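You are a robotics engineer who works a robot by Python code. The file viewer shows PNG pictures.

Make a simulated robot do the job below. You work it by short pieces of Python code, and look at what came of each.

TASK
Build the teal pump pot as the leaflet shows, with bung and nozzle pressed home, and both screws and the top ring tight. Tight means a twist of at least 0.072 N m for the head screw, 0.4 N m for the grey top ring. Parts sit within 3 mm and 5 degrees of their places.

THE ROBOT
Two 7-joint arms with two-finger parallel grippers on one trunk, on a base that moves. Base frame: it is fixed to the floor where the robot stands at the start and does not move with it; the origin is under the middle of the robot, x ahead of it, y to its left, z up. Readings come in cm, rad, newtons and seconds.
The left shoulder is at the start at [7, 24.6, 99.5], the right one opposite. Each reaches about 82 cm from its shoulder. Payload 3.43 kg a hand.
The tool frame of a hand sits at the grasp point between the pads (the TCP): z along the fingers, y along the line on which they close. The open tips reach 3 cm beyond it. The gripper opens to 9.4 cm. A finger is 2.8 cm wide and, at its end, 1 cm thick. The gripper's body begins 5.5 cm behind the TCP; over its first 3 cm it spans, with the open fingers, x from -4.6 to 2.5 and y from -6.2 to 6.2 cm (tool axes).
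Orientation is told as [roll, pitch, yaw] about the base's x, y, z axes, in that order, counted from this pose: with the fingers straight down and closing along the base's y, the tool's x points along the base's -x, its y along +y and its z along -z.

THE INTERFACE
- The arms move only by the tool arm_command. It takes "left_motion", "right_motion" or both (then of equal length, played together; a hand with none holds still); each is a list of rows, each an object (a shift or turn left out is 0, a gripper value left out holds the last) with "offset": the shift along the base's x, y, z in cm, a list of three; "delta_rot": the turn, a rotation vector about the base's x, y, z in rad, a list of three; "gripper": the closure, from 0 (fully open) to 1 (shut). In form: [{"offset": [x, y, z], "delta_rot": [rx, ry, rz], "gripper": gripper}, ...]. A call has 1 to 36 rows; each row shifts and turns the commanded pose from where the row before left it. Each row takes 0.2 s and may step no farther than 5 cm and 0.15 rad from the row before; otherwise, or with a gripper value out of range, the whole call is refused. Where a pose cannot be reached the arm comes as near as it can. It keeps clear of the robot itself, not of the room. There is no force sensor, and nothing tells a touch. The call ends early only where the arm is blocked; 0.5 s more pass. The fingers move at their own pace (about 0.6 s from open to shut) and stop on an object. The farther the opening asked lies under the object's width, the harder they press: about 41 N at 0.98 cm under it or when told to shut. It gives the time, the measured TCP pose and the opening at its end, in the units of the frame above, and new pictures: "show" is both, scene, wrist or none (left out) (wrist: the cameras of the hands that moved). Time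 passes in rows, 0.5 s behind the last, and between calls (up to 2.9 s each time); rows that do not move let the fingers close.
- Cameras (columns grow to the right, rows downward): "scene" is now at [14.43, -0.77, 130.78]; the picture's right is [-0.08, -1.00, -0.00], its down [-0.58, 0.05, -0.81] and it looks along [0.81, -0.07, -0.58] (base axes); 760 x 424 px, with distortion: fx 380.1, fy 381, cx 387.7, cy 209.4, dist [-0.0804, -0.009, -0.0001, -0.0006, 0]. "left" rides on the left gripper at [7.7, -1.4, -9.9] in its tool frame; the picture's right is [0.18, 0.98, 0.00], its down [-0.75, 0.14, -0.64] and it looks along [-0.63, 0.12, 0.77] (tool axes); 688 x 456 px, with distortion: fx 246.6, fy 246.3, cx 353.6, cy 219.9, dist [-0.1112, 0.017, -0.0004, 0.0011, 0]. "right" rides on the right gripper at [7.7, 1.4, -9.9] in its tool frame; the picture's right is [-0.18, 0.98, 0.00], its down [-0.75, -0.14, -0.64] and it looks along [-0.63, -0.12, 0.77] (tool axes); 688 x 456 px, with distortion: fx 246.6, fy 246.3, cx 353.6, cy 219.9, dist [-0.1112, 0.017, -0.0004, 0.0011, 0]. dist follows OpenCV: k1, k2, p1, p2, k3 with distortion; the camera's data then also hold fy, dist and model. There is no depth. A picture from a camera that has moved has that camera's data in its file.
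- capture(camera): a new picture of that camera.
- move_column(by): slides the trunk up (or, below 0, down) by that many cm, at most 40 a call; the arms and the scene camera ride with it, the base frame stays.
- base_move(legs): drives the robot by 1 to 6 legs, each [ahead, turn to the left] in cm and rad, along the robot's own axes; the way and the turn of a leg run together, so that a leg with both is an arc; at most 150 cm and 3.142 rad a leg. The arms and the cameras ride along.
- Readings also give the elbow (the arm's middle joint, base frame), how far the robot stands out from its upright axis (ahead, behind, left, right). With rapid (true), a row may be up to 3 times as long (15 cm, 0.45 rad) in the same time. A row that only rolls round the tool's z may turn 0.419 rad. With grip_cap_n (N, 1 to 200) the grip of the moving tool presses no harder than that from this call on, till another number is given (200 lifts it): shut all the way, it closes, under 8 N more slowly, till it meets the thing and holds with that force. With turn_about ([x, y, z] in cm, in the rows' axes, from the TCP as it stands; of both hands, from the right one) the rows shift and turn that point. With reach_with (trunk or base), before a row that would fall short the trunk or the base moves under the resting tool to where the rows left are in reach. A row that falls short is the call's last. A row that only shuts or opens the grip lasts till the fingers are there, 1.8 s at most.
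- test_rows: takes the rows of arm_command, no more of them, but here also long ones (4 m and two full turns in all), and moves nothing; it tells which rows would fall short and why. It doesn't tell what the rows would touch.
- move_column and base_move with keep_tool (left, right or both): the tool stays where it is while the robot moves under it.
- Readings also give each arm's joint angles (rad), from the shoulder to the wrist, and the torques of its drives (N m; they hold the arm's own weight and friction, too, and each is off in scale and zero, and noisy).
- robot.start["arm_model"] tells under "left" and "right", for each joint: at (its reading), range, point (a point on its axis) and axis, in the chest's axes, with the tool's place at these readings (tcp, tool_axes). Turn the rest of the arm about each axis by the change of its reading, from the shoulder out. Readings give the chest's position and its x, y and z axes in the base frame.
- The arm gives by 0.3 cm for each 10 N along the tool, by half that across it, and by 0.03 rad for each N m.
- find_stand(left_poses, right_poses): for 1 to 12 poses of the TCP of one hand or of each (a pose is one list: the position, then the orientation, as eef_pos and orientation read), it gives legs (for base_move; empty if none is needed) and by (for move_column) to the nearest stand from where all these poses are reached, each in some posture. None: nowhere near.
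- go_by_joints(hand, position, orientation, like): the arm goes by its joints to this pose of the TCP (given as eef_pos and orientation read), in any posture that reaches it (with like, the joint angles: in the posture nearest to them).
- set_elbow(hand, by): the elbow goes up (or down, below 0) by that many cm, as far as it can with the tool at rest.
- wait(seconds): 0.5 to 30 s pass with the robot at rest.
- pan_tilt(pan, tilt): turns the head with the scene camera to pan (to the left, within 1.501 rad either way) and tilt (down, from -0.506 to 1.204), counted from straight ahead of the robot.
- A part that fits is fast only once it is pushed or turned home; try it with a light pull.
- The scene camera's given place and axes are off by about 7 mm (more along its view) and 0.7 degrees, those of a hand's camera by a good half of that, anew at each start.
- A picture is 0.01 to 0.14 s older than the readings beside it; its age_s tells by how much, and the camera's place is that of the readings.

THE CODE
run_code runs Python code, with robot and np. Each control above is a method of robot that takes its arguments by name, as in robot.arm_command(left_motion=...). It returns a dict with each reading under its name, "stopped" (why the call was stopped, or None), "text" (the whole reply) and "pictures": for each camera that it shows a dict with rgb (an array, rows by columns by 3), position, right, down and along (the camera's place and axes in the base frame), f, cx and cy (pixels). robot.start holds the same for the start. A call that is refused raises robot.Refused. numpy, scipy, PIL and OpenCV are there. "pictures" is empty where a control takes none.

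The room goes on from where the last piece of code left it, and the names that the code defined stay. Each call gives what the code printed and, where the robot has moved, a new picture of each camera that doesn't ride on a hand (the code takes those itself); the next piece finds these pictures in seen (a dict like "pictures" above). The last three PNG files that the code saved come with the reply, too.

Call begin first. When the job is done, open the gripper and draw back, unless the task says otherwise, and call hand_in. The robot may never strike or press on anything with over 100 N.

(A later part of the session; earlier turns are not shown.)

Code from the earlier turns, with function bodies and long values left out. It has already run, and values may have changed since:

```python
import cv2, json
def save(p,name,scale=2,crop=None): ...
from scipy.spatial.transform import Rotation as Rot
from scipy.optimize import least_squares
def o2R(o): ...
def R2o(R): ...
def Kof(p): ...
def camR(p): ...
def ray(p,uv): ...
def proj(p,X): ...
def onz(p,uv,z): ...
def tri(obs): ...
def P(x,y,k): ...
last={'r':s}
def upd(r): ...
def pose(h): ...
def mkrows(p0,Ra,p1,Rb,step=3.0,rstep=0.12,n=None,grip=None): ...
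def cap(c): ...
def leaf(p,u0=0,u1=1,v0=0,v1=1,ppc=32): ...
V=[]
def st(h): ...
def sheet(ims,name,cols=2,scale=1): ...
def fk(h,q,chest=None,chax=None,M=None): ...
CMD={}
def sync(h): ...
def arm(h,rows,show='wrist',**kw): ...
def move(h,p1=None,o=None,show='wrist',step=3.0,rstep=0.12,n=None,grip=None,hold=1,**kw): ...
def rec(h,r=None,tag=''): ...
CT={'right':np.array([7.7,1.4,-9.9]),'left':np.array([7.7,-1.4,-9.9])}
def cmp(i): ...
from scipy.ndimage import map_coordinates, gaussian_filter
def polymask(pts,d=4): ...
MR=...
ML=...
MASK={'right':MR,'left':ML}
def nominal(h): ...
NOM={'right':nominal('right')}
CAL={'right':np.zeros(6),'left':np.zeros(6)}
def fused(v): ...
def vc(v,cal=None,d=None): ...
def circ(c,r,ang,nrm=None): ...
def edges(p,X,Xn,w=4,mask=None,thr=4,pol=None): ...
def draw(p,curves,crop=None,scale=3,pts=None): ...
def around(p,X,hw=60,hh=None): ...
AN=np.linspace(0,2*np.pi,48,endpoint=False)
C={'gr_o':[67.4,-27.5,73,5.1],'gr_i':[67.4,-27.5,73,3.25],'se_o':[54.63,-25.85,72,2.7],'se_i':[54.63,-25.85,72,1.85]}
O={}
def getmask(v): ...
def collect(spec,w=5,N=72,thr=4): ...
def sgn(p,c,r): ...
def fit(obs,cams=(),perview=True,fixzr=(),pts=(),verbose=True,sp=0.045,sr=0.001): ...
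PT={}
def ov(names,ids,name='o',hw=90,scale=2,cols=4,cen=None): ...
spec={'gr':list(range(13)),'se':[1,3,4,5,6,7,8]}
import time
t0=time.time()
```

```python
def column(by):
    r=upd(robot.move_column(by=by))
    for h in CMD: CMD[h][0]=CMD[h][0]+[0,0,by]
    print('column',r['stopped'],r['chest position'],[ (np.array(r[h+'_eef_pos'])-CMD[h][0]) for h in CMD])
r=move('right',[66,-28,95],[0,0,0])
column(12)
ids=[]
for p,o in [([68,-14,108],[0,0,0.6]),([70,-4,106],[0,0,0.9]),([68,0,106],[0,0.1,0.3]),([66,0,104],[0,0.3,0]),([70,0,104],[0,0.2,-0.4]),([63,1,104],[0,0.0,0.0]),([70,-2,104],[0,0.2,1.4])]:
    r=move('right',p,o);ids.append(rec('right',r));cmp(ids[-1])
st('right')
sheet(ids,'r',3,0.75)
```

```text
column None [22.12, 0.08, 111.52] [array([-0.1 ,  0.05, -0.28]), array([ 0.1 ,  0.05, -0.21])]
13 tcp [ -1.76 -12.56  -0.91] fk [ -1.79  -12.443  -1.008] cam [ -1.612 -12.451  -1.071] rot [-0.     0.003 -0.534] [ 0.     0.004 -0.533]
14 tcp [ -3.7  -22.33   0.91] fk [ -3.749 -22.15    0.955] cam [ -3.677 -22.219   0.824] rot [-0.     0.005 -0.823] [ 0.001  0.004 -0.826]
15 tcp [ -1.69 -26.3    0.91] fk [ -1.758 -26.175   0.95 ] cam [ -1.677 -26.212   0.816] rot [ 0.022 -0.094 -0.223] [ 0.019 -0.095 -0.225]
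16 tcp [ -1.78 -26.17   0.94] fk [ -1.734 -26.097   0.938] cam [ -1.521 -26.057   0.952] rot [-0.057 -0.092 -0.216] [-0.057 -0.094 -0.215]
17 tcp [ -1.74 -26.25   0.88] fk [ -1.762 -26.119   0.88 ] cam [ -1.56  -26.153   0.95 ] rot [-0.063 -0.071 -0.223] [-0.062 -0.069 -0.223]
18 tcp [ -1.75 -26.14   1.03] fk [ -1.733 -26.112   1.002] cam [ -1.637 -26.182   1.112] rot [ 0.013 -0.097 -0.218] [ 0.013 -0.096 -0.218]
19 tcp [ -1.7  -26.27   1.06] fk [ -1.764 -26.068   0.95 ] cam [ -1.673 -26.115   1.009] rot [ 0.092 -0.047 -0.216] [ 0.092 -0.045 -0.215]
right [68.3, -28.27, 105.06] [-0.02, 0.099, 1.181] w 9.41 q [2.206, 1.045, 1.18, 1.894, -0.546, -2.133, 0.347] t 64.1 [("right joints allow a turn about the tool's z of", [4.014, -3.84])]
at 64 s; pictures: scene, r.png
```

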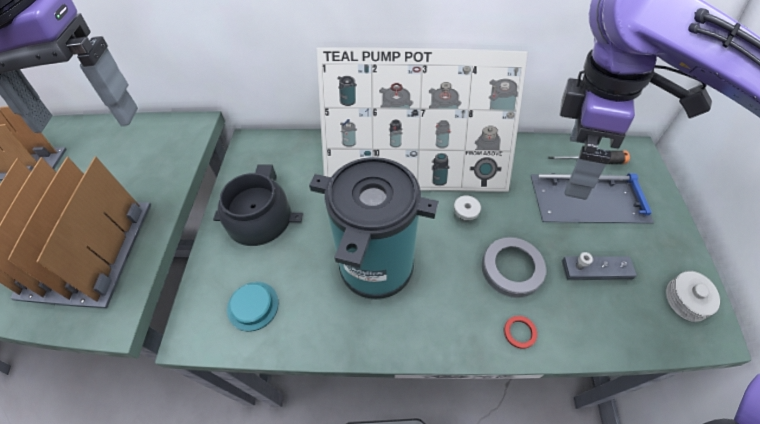

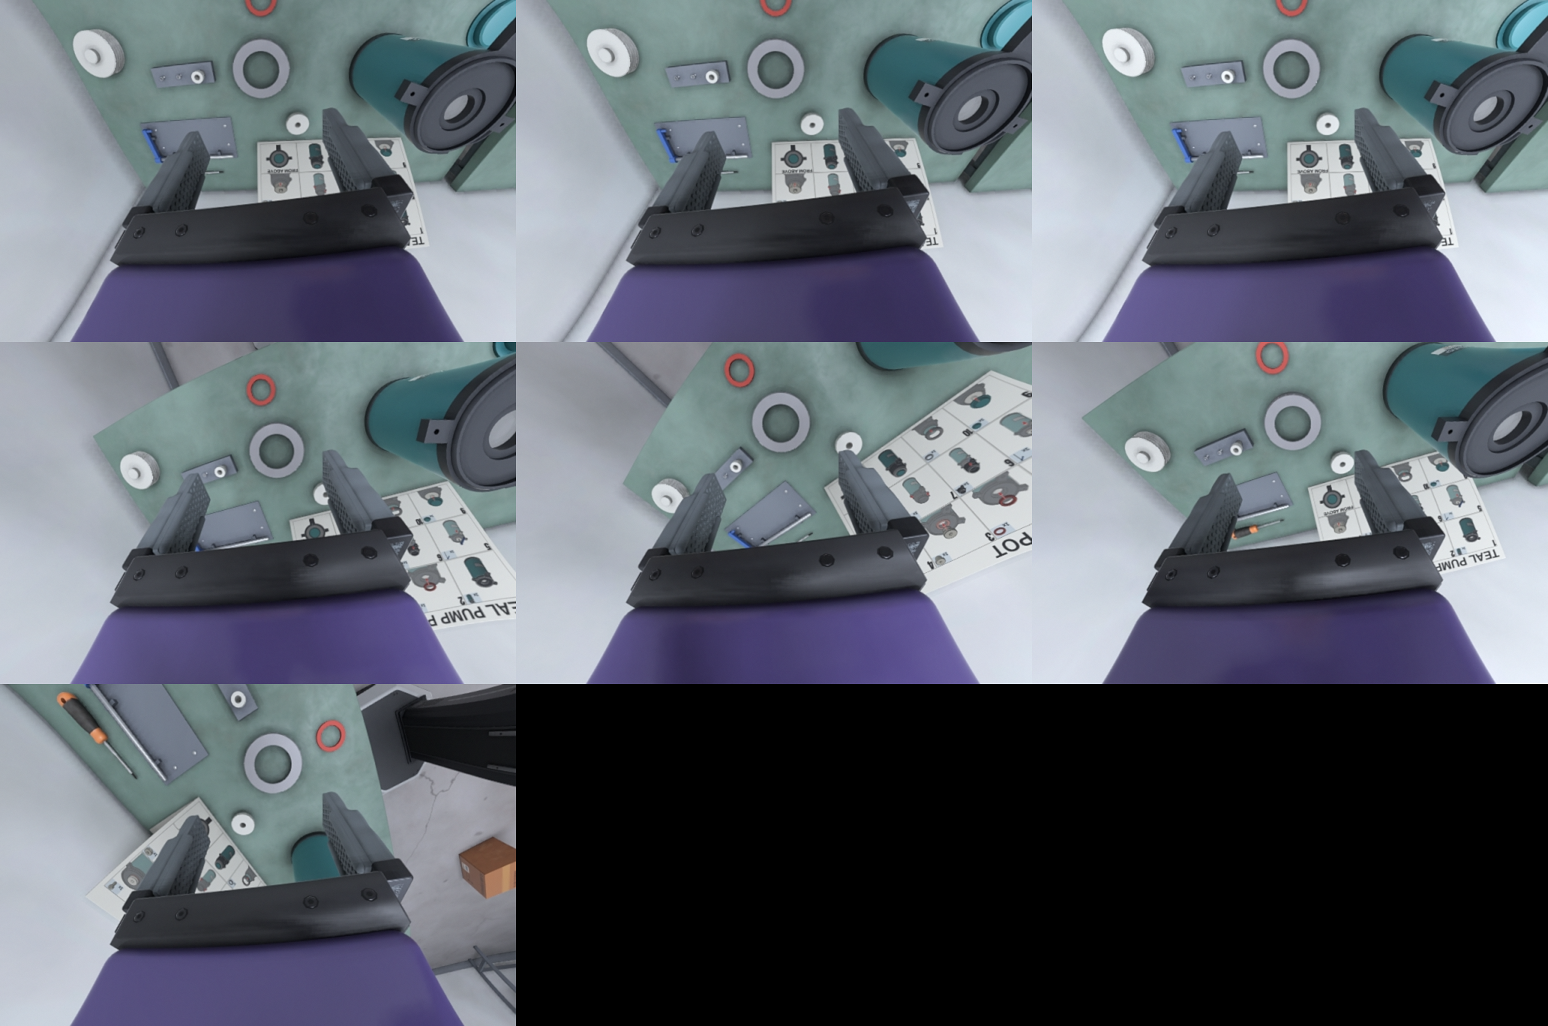

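```python
print(last['r']['text'])
class Short(Exception): pass
def fusednow(h,r=None):
    r=last['r'] if r is None else r
    p,R=fk(h,r[h+'_joint angles'],np.array(r['chest position']),r['chest axes'])
    R1=o2R(r[h+'_orientation']);Rf=Rot.from_matrix([R,R1]).mean().as_matrix()
    ps=[p,np.array(r[h+'_eef_pos'])]
    if h in r['pictures']: ps.append(r['pictures'][h]['position']-Rf@CT[h])
    return np.mean(ps,0),Rf
def sync(h): CMD[h]=list(fusednow(h))
def extra(r):
    keys=('time_s','left_','right_','trunk travel','robot x','stands out','chest ','head pan','right joints','left joints')
    return [l for l in r['text'].split('\n') if not l.startswith(keys)]
def arm(h,rows,show='wrist',tol=0.7,rtol=0.05,**kw):
    out=None
    for i in range(0,len(rows),36):
        ch=rows[i:i+36]
        a={h+'_motion':ch}
        if show and i+36>=len(rows): a['show']=show
        out=upd(robot.arm_command(**a,**kw))
        p,R=CMD[h]
        for x in ch:
            p=p+np.array(x.get('offset',[0,0,0]));R=Rot.from_rotvec(x.get('delta_rot',[0,0,0])).as_matrix()@R
        CMD[h]=[p,R]
        pm,Rm=fusednow(h);ex=extra(out)
        if ex: print('TEXT',ex)
        if out['stopped'] or np.linalg.norm(pm-p)>tol or Rot.from_matrix(Rm@R.T).magnitude()>rtol:
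            print('STOPPED/short',out['stopped'],pm-p,Rot.from_matrix(Rm@R.T).as_rotvec());sync(h);st(h);raise Short()
    return out
sync('right');sync('left')
def test(h,*poses):
    p,R=CMD[h];rows=[]
    for p1,o in poses:
        Rb=o if np.shape(o)==(3,3) else o2R(o)
        rows+=mkrows(p,R,p1,Rb,12,0.4);p,R=np.array(p1,float),Rb
    t=robot.test_rows(**{h+'_motion':rows});print(len(rows),t['text'] if isinstance(t,dict) else t)
test('right',([68,-14,108],[0,0,0.6]),([70,-4,106],[0,0,0.9]),([68,0,106],[0,0.1,0.3]),([66,0,104],[0,0.3,0]),([70,0,104],[0,0.2,-0.4]))
```

```text
time_s: 64.1
left_eef_pos: [66.14, 30.2, 118.01]
left_orientation: [0.005, -0.002, 0.001]
left_grip_width: 9.4
left_joint angles: [2.962, 0.749, 0.504, 1.721, -0.086, -1.995, 1.127]
left_joint torques: [9.01, -6.42, 5.48, -5.39, -0.03, -0.08, -0.15]
left_elbow: [35.33, 43.22, 132.98]
right_eef_pos: [68.3, -28.27, 105.06]
right_orientation: [-0.02, 0.099, 1.181]
right_grip_width: 9.41
right_joint angles: [2.206, 1.045, 1.18, 1.894, -0.546, -2.133, 0.347]
right_joint torques: [12.83, -2.91, 7.33, -2.81, -0.3, -0.09, -0.19]
right_elbow: [43.48, -48.17, 120.72]
right joints allow a turn about the tool's z of: [4.014, -3.84]
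trunk travel left (down, up): [-69.6, 14.4]
robot x, y, heading: [22.27, -0.04, 0.004]
stands out: [52.6, 27.2, 51.2, 55.8]
chest position: [22.07, 0.11, 111.59]
chest axes: [[1.0, 0.0018, -0.0004], [-0.0018, 1.0, 0.0001], [0.0004, -0.0001, 1.0]]
head pan, tilt: [-0.049, 0.951]
8 every row is in reach
at 64 s; pictures: scene
```

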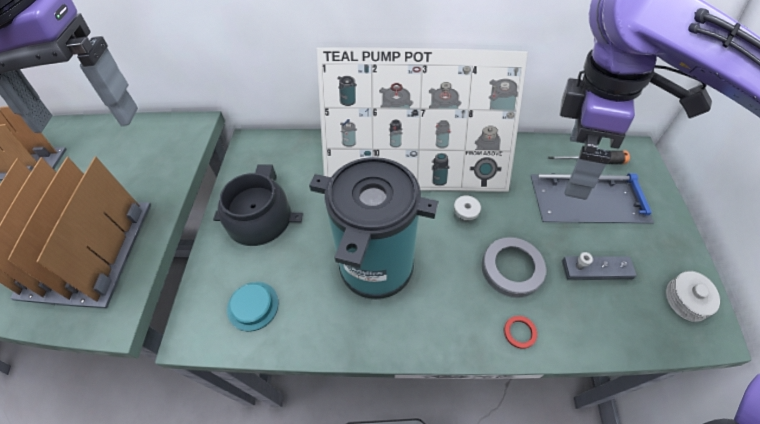

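```python
ids=[]
for p,o in [([68,-14,107],[0,0,0.9]),([70,-3,105],[0,0,0.9]),([70,-2,104],[0,0.2,1.6]),([68,0,106],[0,0.1,0.4]),([66,0,104],[0,0.3,0]),([70,0,104],[0,0.1,-0.5]),([63,1,104],[0,0.0,0.0])]:
    r=move('right',p,o);ids.append(rec('right',r));cmp(ids[-1])
st('right')
sheet(ids,'r',3,0.75)
```

```text
20 tcp [-0.04 -0.03  0.1 ] fk [-0.123  0.022 -0.078] cam [-0.138 -0.06  -0.048] rot [-0.004 -0.    -0.004] [-0.002 -0.002 -0.003]
21 tcp [-0.02  0.02  0.07] fk [ 0.069 -0.082  0.044] cam [0.075 0.014 0.064] rot [-0.003 -0.    -0.002] [-0.002 -0.001 -0.002]
22 tcp [-0.04  0.08 -0.02] fk [-0.04  -0.051  0.067] cam [-0.008 -0.167  0.086] rot [-0.002  0.003 -0.005] [-0.002  0.001 -0.004]
23 tcp [-0.03  0.02  0.04] fk [-0.013 -0.111  0.023] cam [-0.089 -0.118 -0.136] rot [-0.006  0.001 -0.004] [-0.005  0.    -0.008]
24 tcp [ 0.07 -0.04  0.01] fk [-0.041 -0.115  0.059] cam [-0.058 -0.018 -0.024] rot [-0.002  0.002 -0.004] [-0.001  0.005 -0.006]
25 tcp [0.04 0.04 0.  ] fk [ 0.104 -0.078  0.11 ] cam [ 0.055  0.058 -0.022] rot [ 0.     0.007 -0.001] [ 0.     0.006 -0.001]
26 tcp [-0.04 -0.14 -0.17] fk [0.043 0.003 0.027] cam [ 0.123  0.014 -0.082] rot [-0.009  0.    -0.001] [-0.006  0.001 -0.003]
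right [62.96, 0.86, 103.83] [-0.009, 0.0, -0.001] w 9.41 q [2.449, 0.194, 1.025, 1.78, -0.319, -1.435, 1.587] t 75.9 [("right joints allow a turn about the tool's z of", [2.094, -5.76])]
at 76 s; pictures: scene, r.png
```

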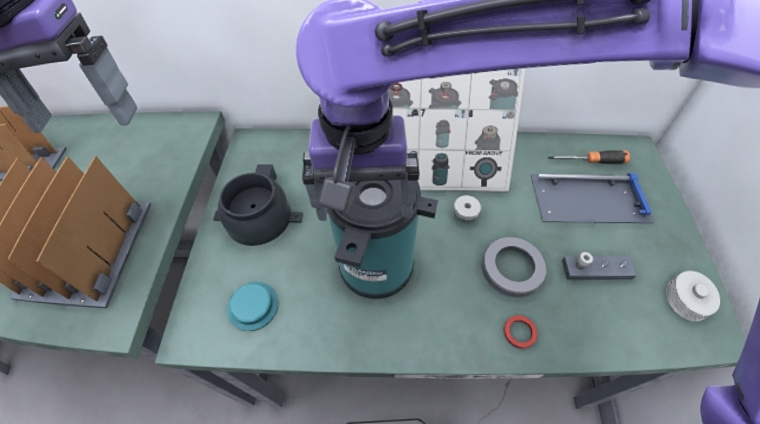

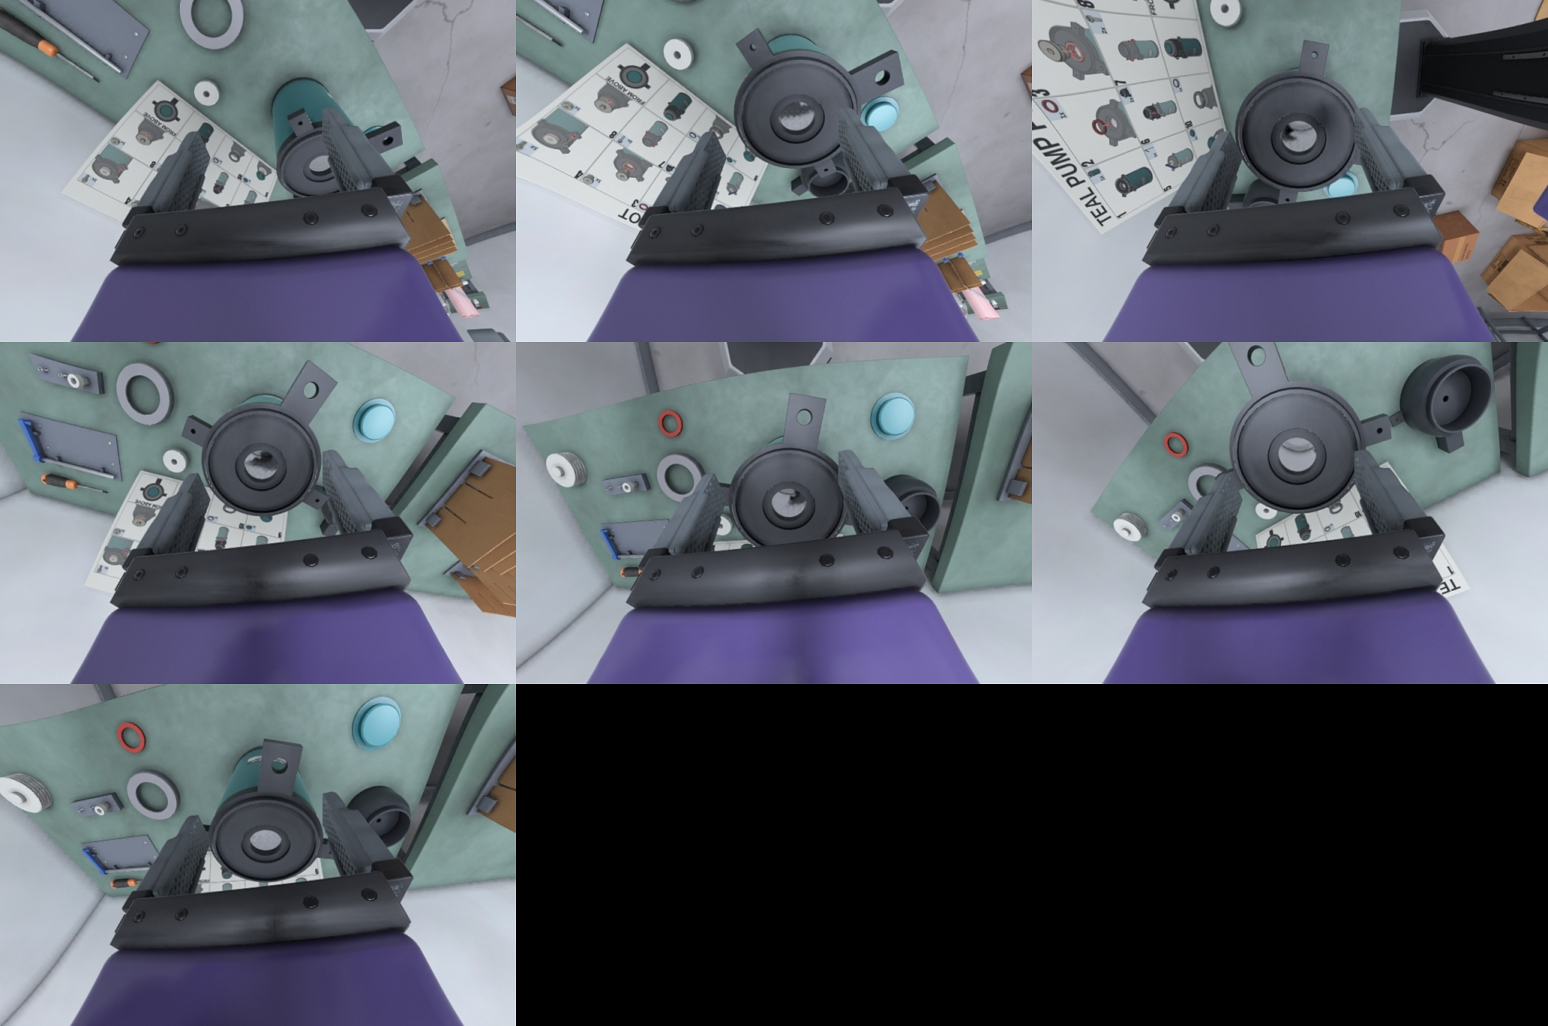

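```python
def Q(x,y,k=0.75): return ((x%516+.5)/k-.5,(y%342+.5)/k-.5)
print('nozzle hole',tri([(vc(21),Q(882,77)),(vc(23),Q(311,389)),(vc(24),Q(804,416)),(vc(25),Q(1256,355)),(vc(26),Q(280,765))]))
print('R ear',tri([(vc(21),Q(752,47)),(vc(22),Q(1313,54)),(vc(23),Q(193,431)),(vc(20),Q(300,122))]))
print('L ear',tri([(vc(23),Q(318,496)),(vc(25),Q(1379,431))]))
def gam(im,g=0.6): return (255*(im/255.)**g).astype(np.uint8)
sheet([gam(draw(vc(i),[],around(vc(i),[68,0,95.5],135),2.5)) for i in (21,23,25,26)],'o',2)
```

```text
nozzle hole (array([60.829,  3.112, 95.494]), [array([-0.1, -0.2]), array([-0.6,  0.7]), array([ 0.6, -0.2]), array([-0.8, -0.2]), array([ 0.3, -0.1])])
R ear (array([67.398, -8.338, 95.639]), [array([ 1.2, -0.5]), array([ 0.7, -0.5]), array([0.2, 0.3]), array([-1.1,  0.6])])
L ear (array([73.329,  8.55 , 94.441]), [array([-1.9,  2.4]), array([-0.5, -4.1])])
at 76 s; pictures: o.png
```

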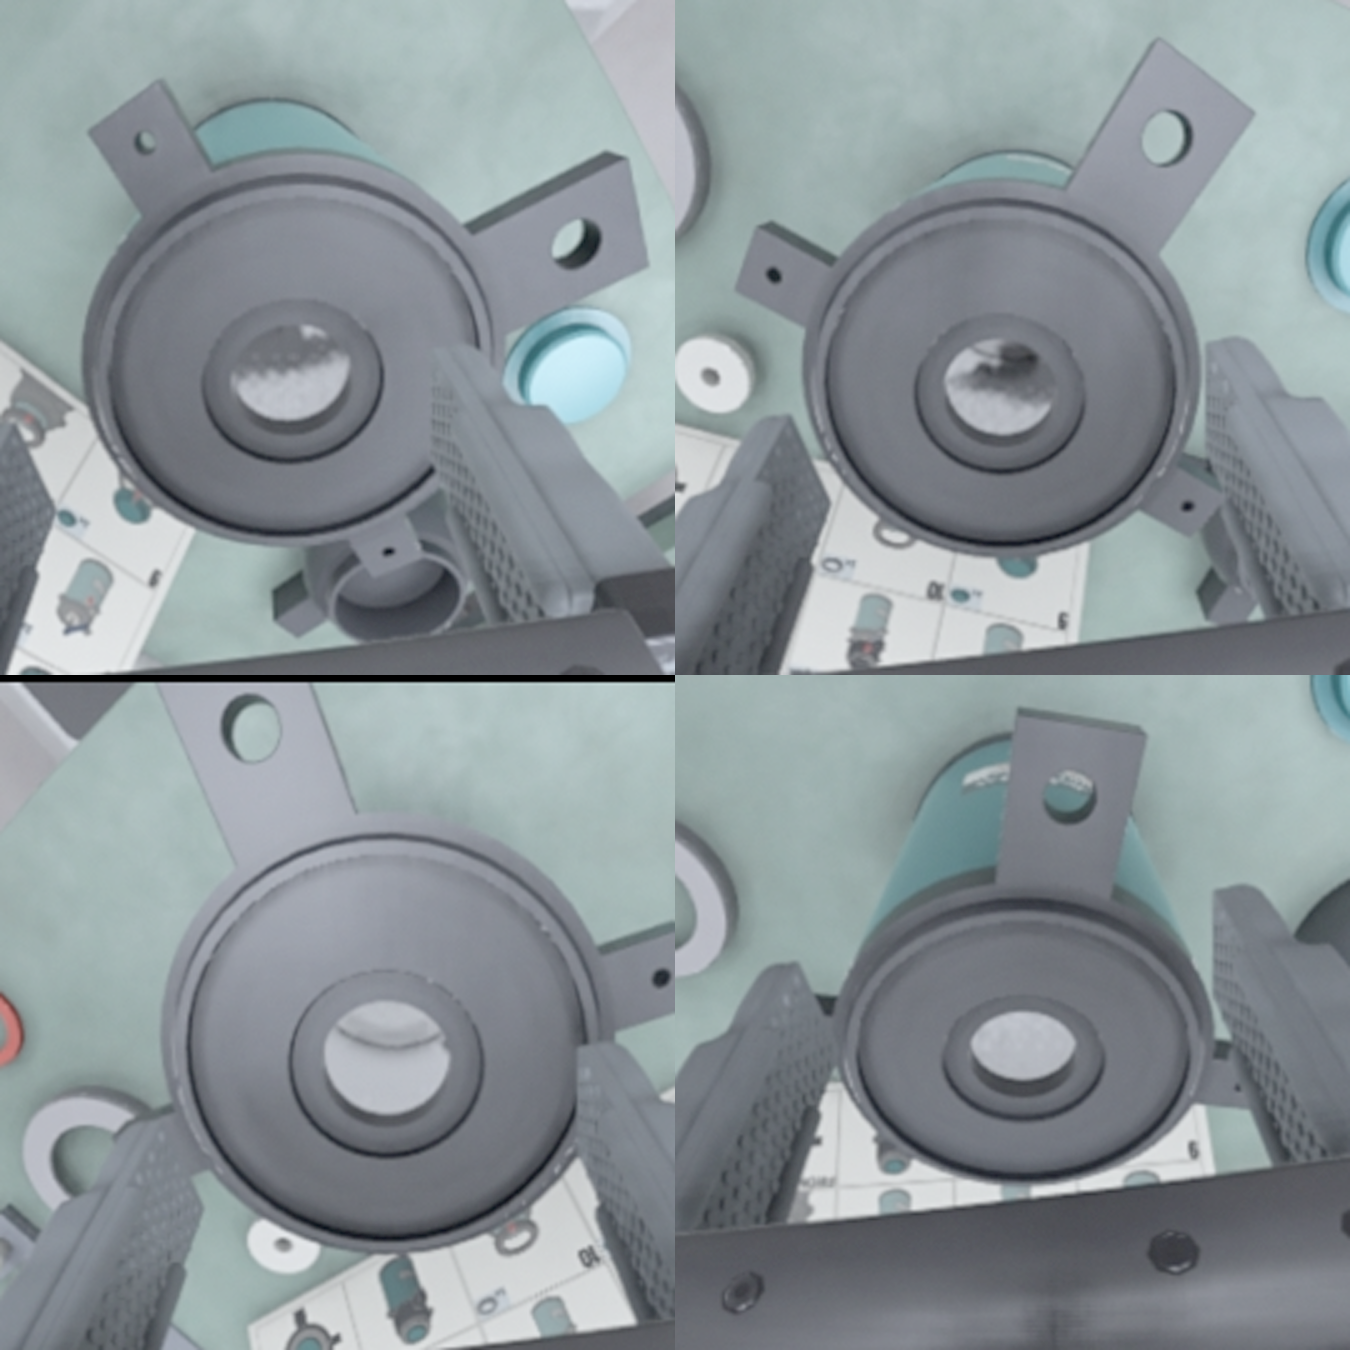

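```python
ZS={}
def zoom(ids,cen,hw=60,scale=4,cols=3,name='o',g=0.7,curves=(),hh=None):
    hh=hw if hh is None else hh
    ims=[];cr=[]
    for k,i in enumerate(ids):
        p=vc(i);c=cen[k] if np.ndim(cen)==2 else cen
        box=around(p,c,hw,hh) if len(c)==3 else (c[0]-hw,c[1]-hh,c[0]+hw,c[1]+hh)
        p=dict(p);p['rgb']=gam(p['rgb'],g)
        ims.append(draw(p,curves,box,scale));cr.append((i,box))
    ZS[name]=(cr,scale,cols,ims[0].shape[1],ims[0].shape[0]);sheet(ims,name,cols)
def Z(x,y,name='o'):
    cr,sc,cols,W,H=ZS[name];i,box=cr[int(y//H)*cols+int(x//W)]
    return i,np.array([(x%W+.5)/sc-.5+box[0],(y%H+.5)/sc-.5+box[1]])
def T(*xy,name='o'):
    ob=[Z(x,y,name) for x,y in xy];X,e=tri([(vc(i),uv) for i,uv in ob]);print(X,np.round(np.abs(e).max(1),1));return X
def Zz(x,y,z,name='o'):
    i,uv=Z(x,y,name);return onz(vc(i),uv,z)
zoom((21,23,25,26),[68,0,95.5],135,2.5,2)
print('Rear hole');T((145,142),(773,275))
print('Lear hole');T((389,551),(1188,506),(661,977),(1239,1087))
print('noz hole');T((577,243),(1167,139),(251,729),(1069,797))
print('lug corners');T((607,153),(1159,39),(1016,717));T((633,267),(1255,113),(1146,734))
print('Rear corners');T((88,132),(736,288));T((158,83),(759,229))
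print('recess');T((293,380),(1000,391),(387,1063),(1024,1055))
for a in [(290,1060),(484,1063),(324,1060),(450,1056),(161,1030),(172,1030),(188,1030)]: print(np.linalg.norm(Zz(*a,95.6)[:2]-[70.2,0]))
```

```text
Rear hole
[67.375 -8.357 95.751] [0.5 0.4]
Lear hole
[73.003  8.217 95.679] [0.4 0.1 0.9 0.9]
noz hole
[60.865  3.094 95.542] [0.6 0.5 1.  1.4]
lug corners
[58.501  2.    94.858] [2.  3.4 1.5]
[59.648  5.513 94.966] [1.6 2.1 1.7]
Rear corners
[68.192 -9.765 95.418] [1.1 0.9]
[66.036 -8.966 95.454] [0.4 0.3]
recess
[70.187 -0.047 95.106] [0.2 0.9 0.9 0.4]
3.0717833766380944
3.126003944377491
1.985958783008459
2.068288441402369
7.226939039464895
6.872217740204872
6.36016040549852
at 76 s; pictures: o.png
```

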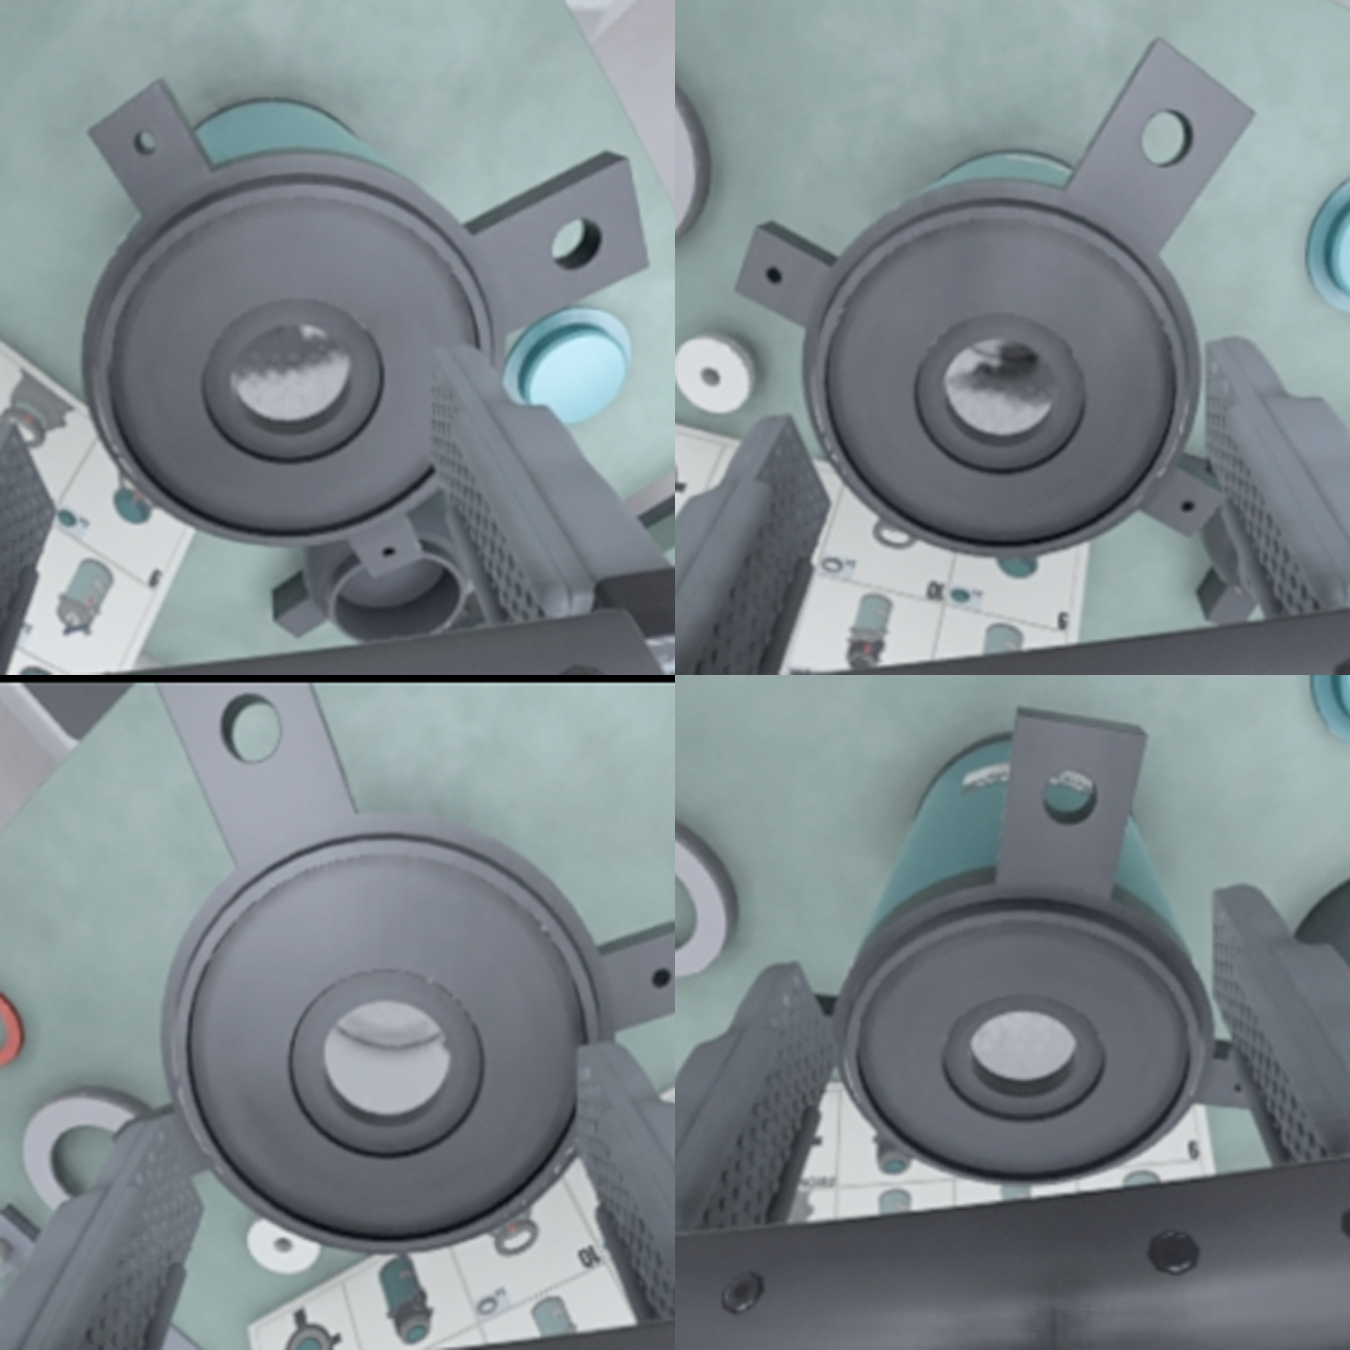

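```python
g1=(.58,.58,.58);g0=(-.58,-.58,-.58)
O['nh']={'c':[60.85,3.1],'k':{'t':[95.55,0.75,None]}}
O['eR']={'c':[67.375,-8.357],'k':{'t':[95.7,0.27,g1]}}
O['eL']={'c':[73.0,8.22],'k':{'t':[95.7,0.27,g1]}}
O['pot']={'c':[70.19,-0.06],'k':{'rec':[95.6,3.12,g1,'far'],'mouth':[95.1,2.05,g0,'near'],'rimi':[96.2,6.36,g1,'far'],'rimo':[96.2,6.7,g0,'near']}}
spec={'gr':list(range(13))+[13,16,17,19],'se':[1,3,4,5,6,7,8,16,17,19],'nh':[21,23,24,25,26],'eR':[13,16,18,20,23],'eL':[21,23,25],'pot':[21,22,23,24,25,26]}
fit(collect({k:spec[k] for k in('nh','eR','eL','pot')},3,thr=2),[],perview=False,verbose=False)
fit(collect(spec,2,thr=2),['right'])
def curves(*names): return [circ([*O[n]['c'],k[0]],k[1],AN if k[1]>1 else AN[::4]) for n in names for k in O[n]['k'].values()]
zoom((21,23,25,26),[68,0,95.5],135,2.5,2,curves=curves('pot','nh','eR','eL'))
```

```text
('cal', 'right') [-0.2361, 0.2693, 0.0143, -0.0008, -0.0078, -0.0012] +- [0.033 0.031 0.064 0.001 0.001 0.001]
('c', 'gr') [67.878, -27.261] +- [0.022 0.021]
('k', 'gr', 'o') [74.326, 6.025] +- [0.066 0.009]
('k', 'gr', 'i') [74.299, 3.924] +- [0.066 0.006]
('c', 'se') [54.951, -25.628] +- [0.027 0.024]
('k', 'se', 'o') [72.883, 2.911] +- [0.071 0.006]
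('k', 'se', 'i') [72.865, 2.073] +- [0.071 0.005]
('c', 'nh') [60.873, 3.064] +- [0.031 0.029]
('k', 'nh', 't') [95.684, 0.721] +- [0.098 0.005]
('c', 'eR') [67.364, -8.312] +- [0.031 0.024]
('k', 'eR', 't') [95.731, 0.245] +- [0.071 0.005]
('c', 'eL') [72.957, 8.186] +- [0.044 0.046]
('k', 'eL', 't') [95.721, 0.25] +- [0.105 0.006]
('c', 'pot') [70.181, -0.069] +- [0.029 0.024]
('k', 'pot', 'rec') [95.657, 3.136] +- [0.1   0.018]
('k', 'pot', 'mouth') [95.267, 2.104] +- [0.101 0.012]
('k', 'pot', 'rimi') [96.319, 6.187] +- [0.101 0.031]
('k', 'pot', 'rimo') [96.239, 6.53] +- [0.096 0.024]
med res 0.07381520555624324 d rms [0.042 0.032 0.025 0.    0.    0.001]
at 76 s; pictures: o.png
```

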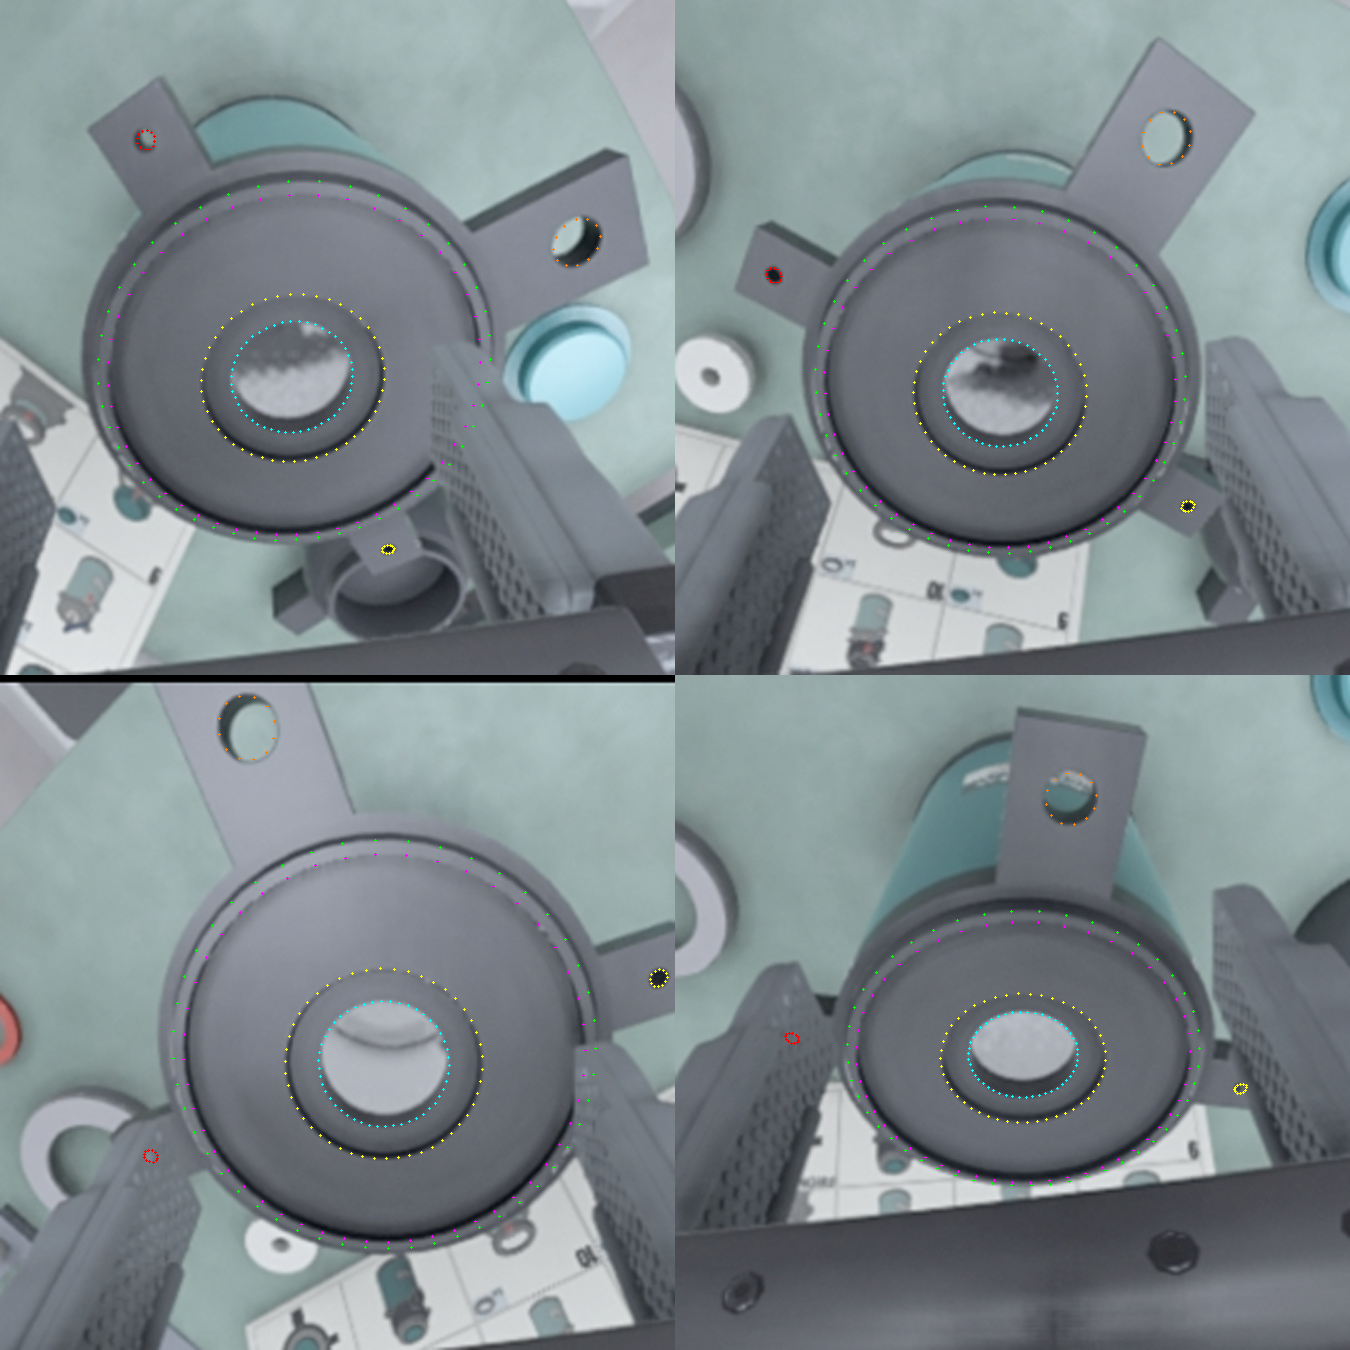

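```python
r=move('right',[62,-22,104],[0,0,0])
r=move('right',[58,-42,88],[0,0,0]);ids=[rec('right',r)]
def grip(h,g,show='wrist',**kw):
    r=arm(h,[{'gripper':g},{'offset':[0,0,0]}],show=show,**kw);print('grip',g,'->',r[h+'_grip_width']);return r
for g in (0.5,0.8,1.0):
    r=grip('right',g);ids.append(rec('right',r))
grip('right',0)
print(ids)
zoom(ids,[345,170],140,2.5,2,hh=90)
```

```text
grip 0.5 -> 4.7
grip 0.8 -> 1.87
grip 1.0 -> 0.0
grip 0 -> 9.4
[27, 28, 29, 30]
at 85 s; pictures: scene, o.png
```

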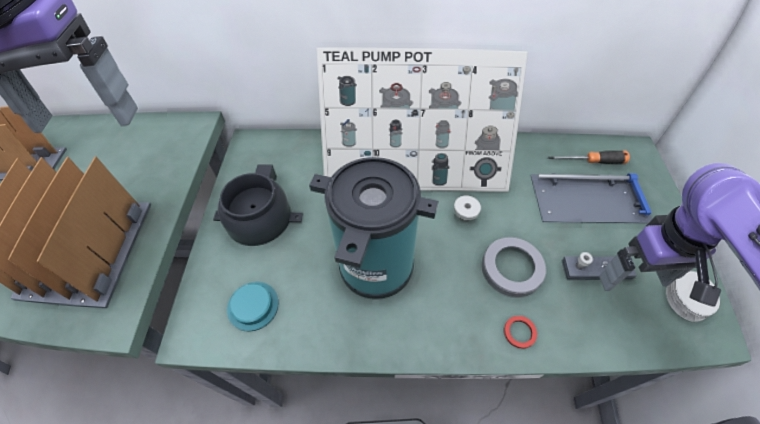

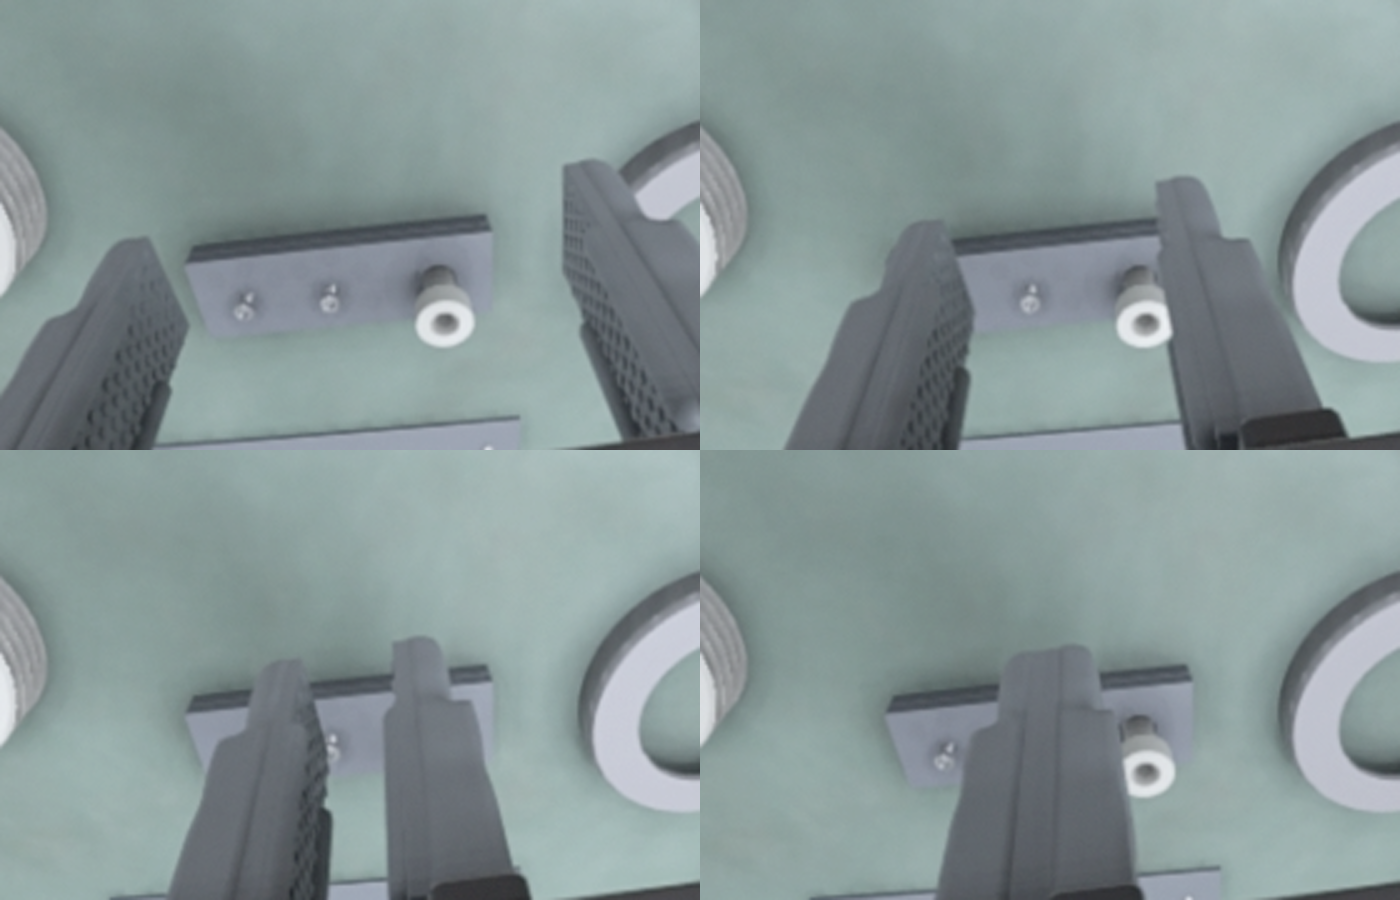

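```python
def toolcam(h,rgb=None):
    v=[x for x in V if x['cam']==h][0]
    t=NOM[h][0]+CAL[h][:3];Rm=Rot.from_rotvec(CAL[h][3:]).as_matrix()@NOM[h][1]
    o=dict(v);o['position']=t;o['right'],o['down'],o['along']=Rm.T
    if rgb is not None:o['rgb']=rgb
    return o
tc=toolcam('right')
def fing(obs):
    ob=[]
    for (x,y),yy in obs:
        p=dict(tc);p['position']=tc['position']-[0,yy,0];ob.append((p,Z(x,y)[1]))
    return tri(ob)
print(fing([((149,237),-4.7),((942,220),-2.35),((301,660),-.935),((563,165),4.7),((1156,182),2.35),((392,642),.935)]))
print(fing([((190,325),-4.7),((975,312),-2.35),((329,755),-.935),((563,270),4.7)]))
ids=[]
for p,o in [([64,-42,82],[0,0,0]),([66,-44,81],[0,0.25,0]),([66,-42,82],[0,0.15,0.9]),([68,-40,80],[0,-0.5,0]),([66,-44,82],[0,0.1,-0.8])]:
    r=move('right',p,o);ids.append(rec('right',r))
print(ids)
zoom(ids+[3],[65.5,-43.5,75],75,3,3,hh=70)
```

```text
(array([1.527, 0.024, 2.386]), [array([-0.9,  0.2]), array([ 0.6, -0.3]), array([ 1.6, -0.8]), array([0.6, 0.1]), array([-0.7,  0.3]), array([-1.2,  0.6])])
(array([-1.161, -0.008,  2.446]), [array([-0.7,  0.5]), array([0.4, 0.2]), array([ 0.8, -0.4]), array([-0.5, -0.4])])
[31, 32, 33, 34, 35]
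at 94 s; pictures: scene, o.png
```

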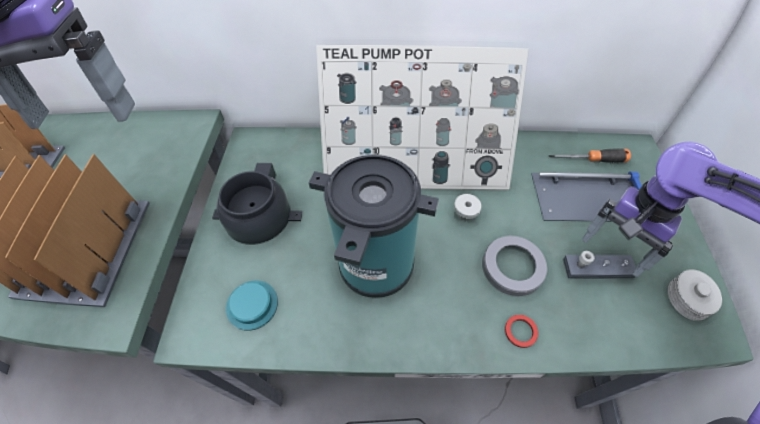

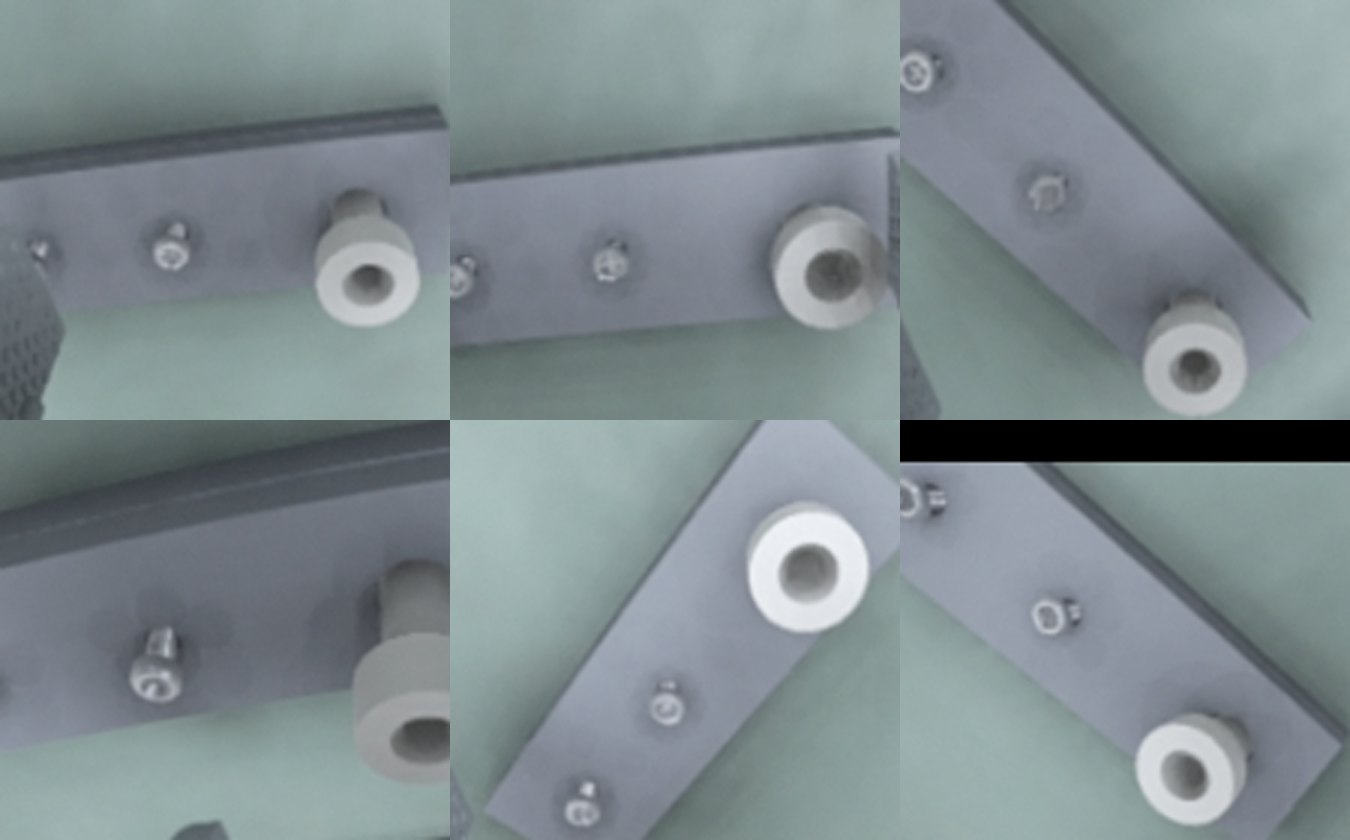

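```python
print(last['r']['chest position'])
print('screw1 top');s1=T((171,255),(610,267),(1046,194),(156,684),(667,709),(1049,617))
print('screw2 top');s2=T((457,279),(916,73),(582,812),(906,499))
print('noz top');nz=T((368,284),(833,276),(1194,371),(424,738),(808,573),(1184,774))
print('block corner top');T((447,127),(1311,319),(1342,746))
print('block corner bottom');T((437,105),(1303,300))
print('screw1 base');T((178,226),(163,631),(669,685),(1075,611))
O['nz']={'c':list(nz[:2]),'k':{'o':[nz[2],1.15,g0,'far'],'i':[nz[2],0.55,g1]}}
fit(collect({'nz':[31,33,34,35,3,27,0,2,12]},3),[],verbose=False);fit(collect({'nz':[31,33,34,35,3,27,0,2,12]},2),[])
nzc=O['nz']['c']
zoom([34,31,5,9,8,4],[65.3,-41.5,75],55,4,3,hh=50,curves=curves('nz')+[circ([*nzc,z],r,AN[::2]) for z,r in [(O['nz']['k']['o'][0]-1.2,1.15),(73.9,0.75)]])
```

```text
[22.13, -0.04, 110.96]
screw1 top
[ 66.433 -45.358  74.943] [1.  1.7 0.5 2.  0.9 0.4]
screw2 top
[ 66.052 -49.201  75.218] [0.8 0.4 0.6 0.5]
noz top
[ 66.757 -40.309  77.241] [1.2 1.7 0.9 2.4 1.1 0.8]
block corner top
[ 64.761 -37.65   73.679] [0.4 0.4 0.1]
block corner bottom
[ 64.773 -37.658  72.174] [0.1 0.2]
screw1 base
[ 66.292 -45.279  73.679] [1.  1.8 0.1 0.3]
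('c', 'nz') [66.69, -40.308] +- [0.024 0.018]
('k', 'nz', 'o') [77.372, 1.198] +- [0.044 0.008]
('k', 'nz', 'i') [77.382, 0.586] +- [0.041 0.003]
med res 0.05650899634311929 d rms [0.052 0.037 0.032 0.    0.    0.   ]
at 94 s; pictures: o.png
```

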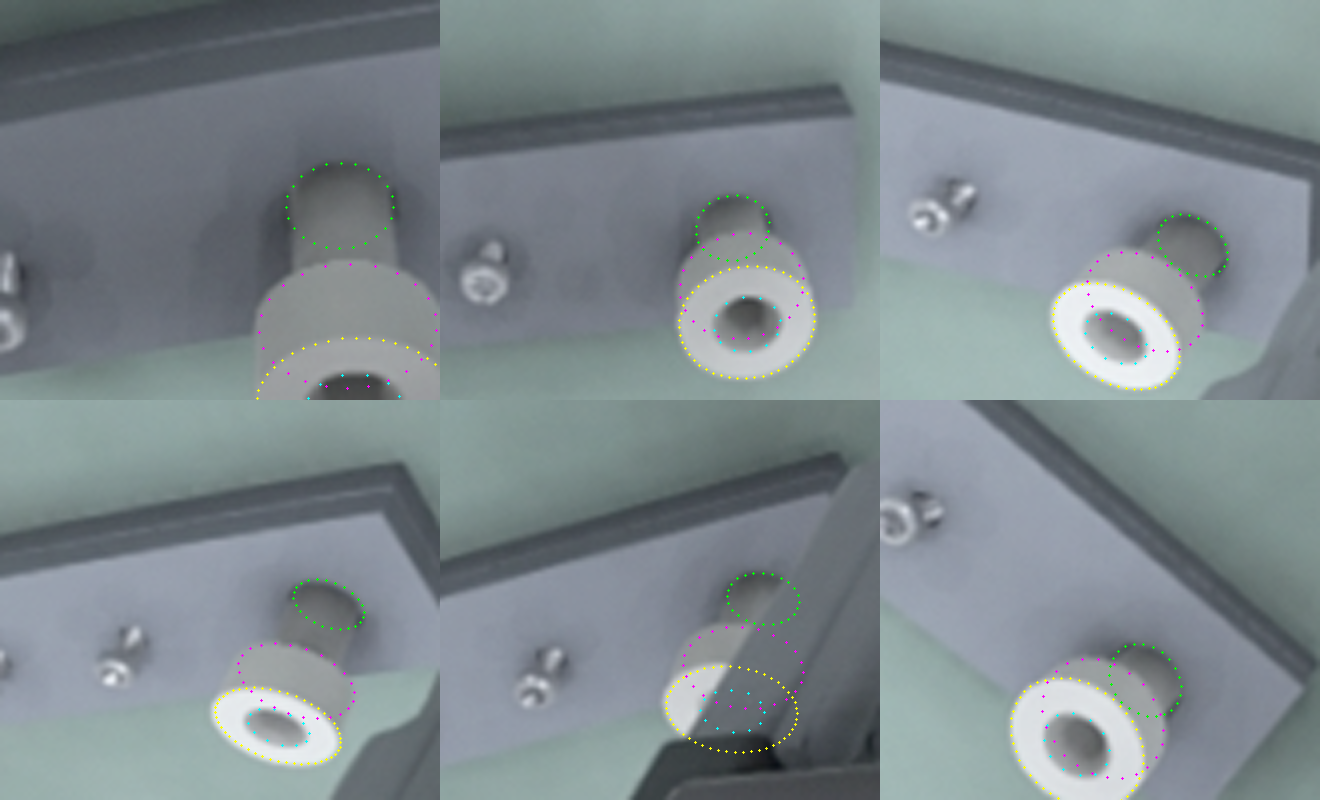

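```python
ids=[]
for p,o in [([74,-24,84],[0,0,0.2]),([79,-21,82],[0,0,0.5]),([80,-22,81],[0,-0.6,0.3]),([84,-44,84],[0,-0.2,0]),([88,-52,84],[0,-0.45,-0.3]),([84,-58,83],[0,-0.4,0]),([84,-52,84],[0,-0.2,-0.9]),([64,-58,86],[0,0,-0.5]),([60,-60,84],[0,0,0])]:
    r=move('right',p,o);ids.append(rec('right',r))
print(ids);st('right');print(r['chest position'])
sheet([V[i]['rgb'][:300,80:608] for i in ids],'r',3,1)
```

```text
[36, 37, 38, 39, 40, 41, 42, 43, 44]
right [60.11, -60.16, 83.98] [-0.002, -0.006, -0.003] w 9.4 q [2.423, 1.827, 0.658, 1.602, -1.203, -1.808, 0.443] t 110.4 [("right joints allow a turn about the tool's z of", [2.443, -3.491])]
[22.17, -0.04, 111.81]
at 110 s; pictures: scene, r.png
```

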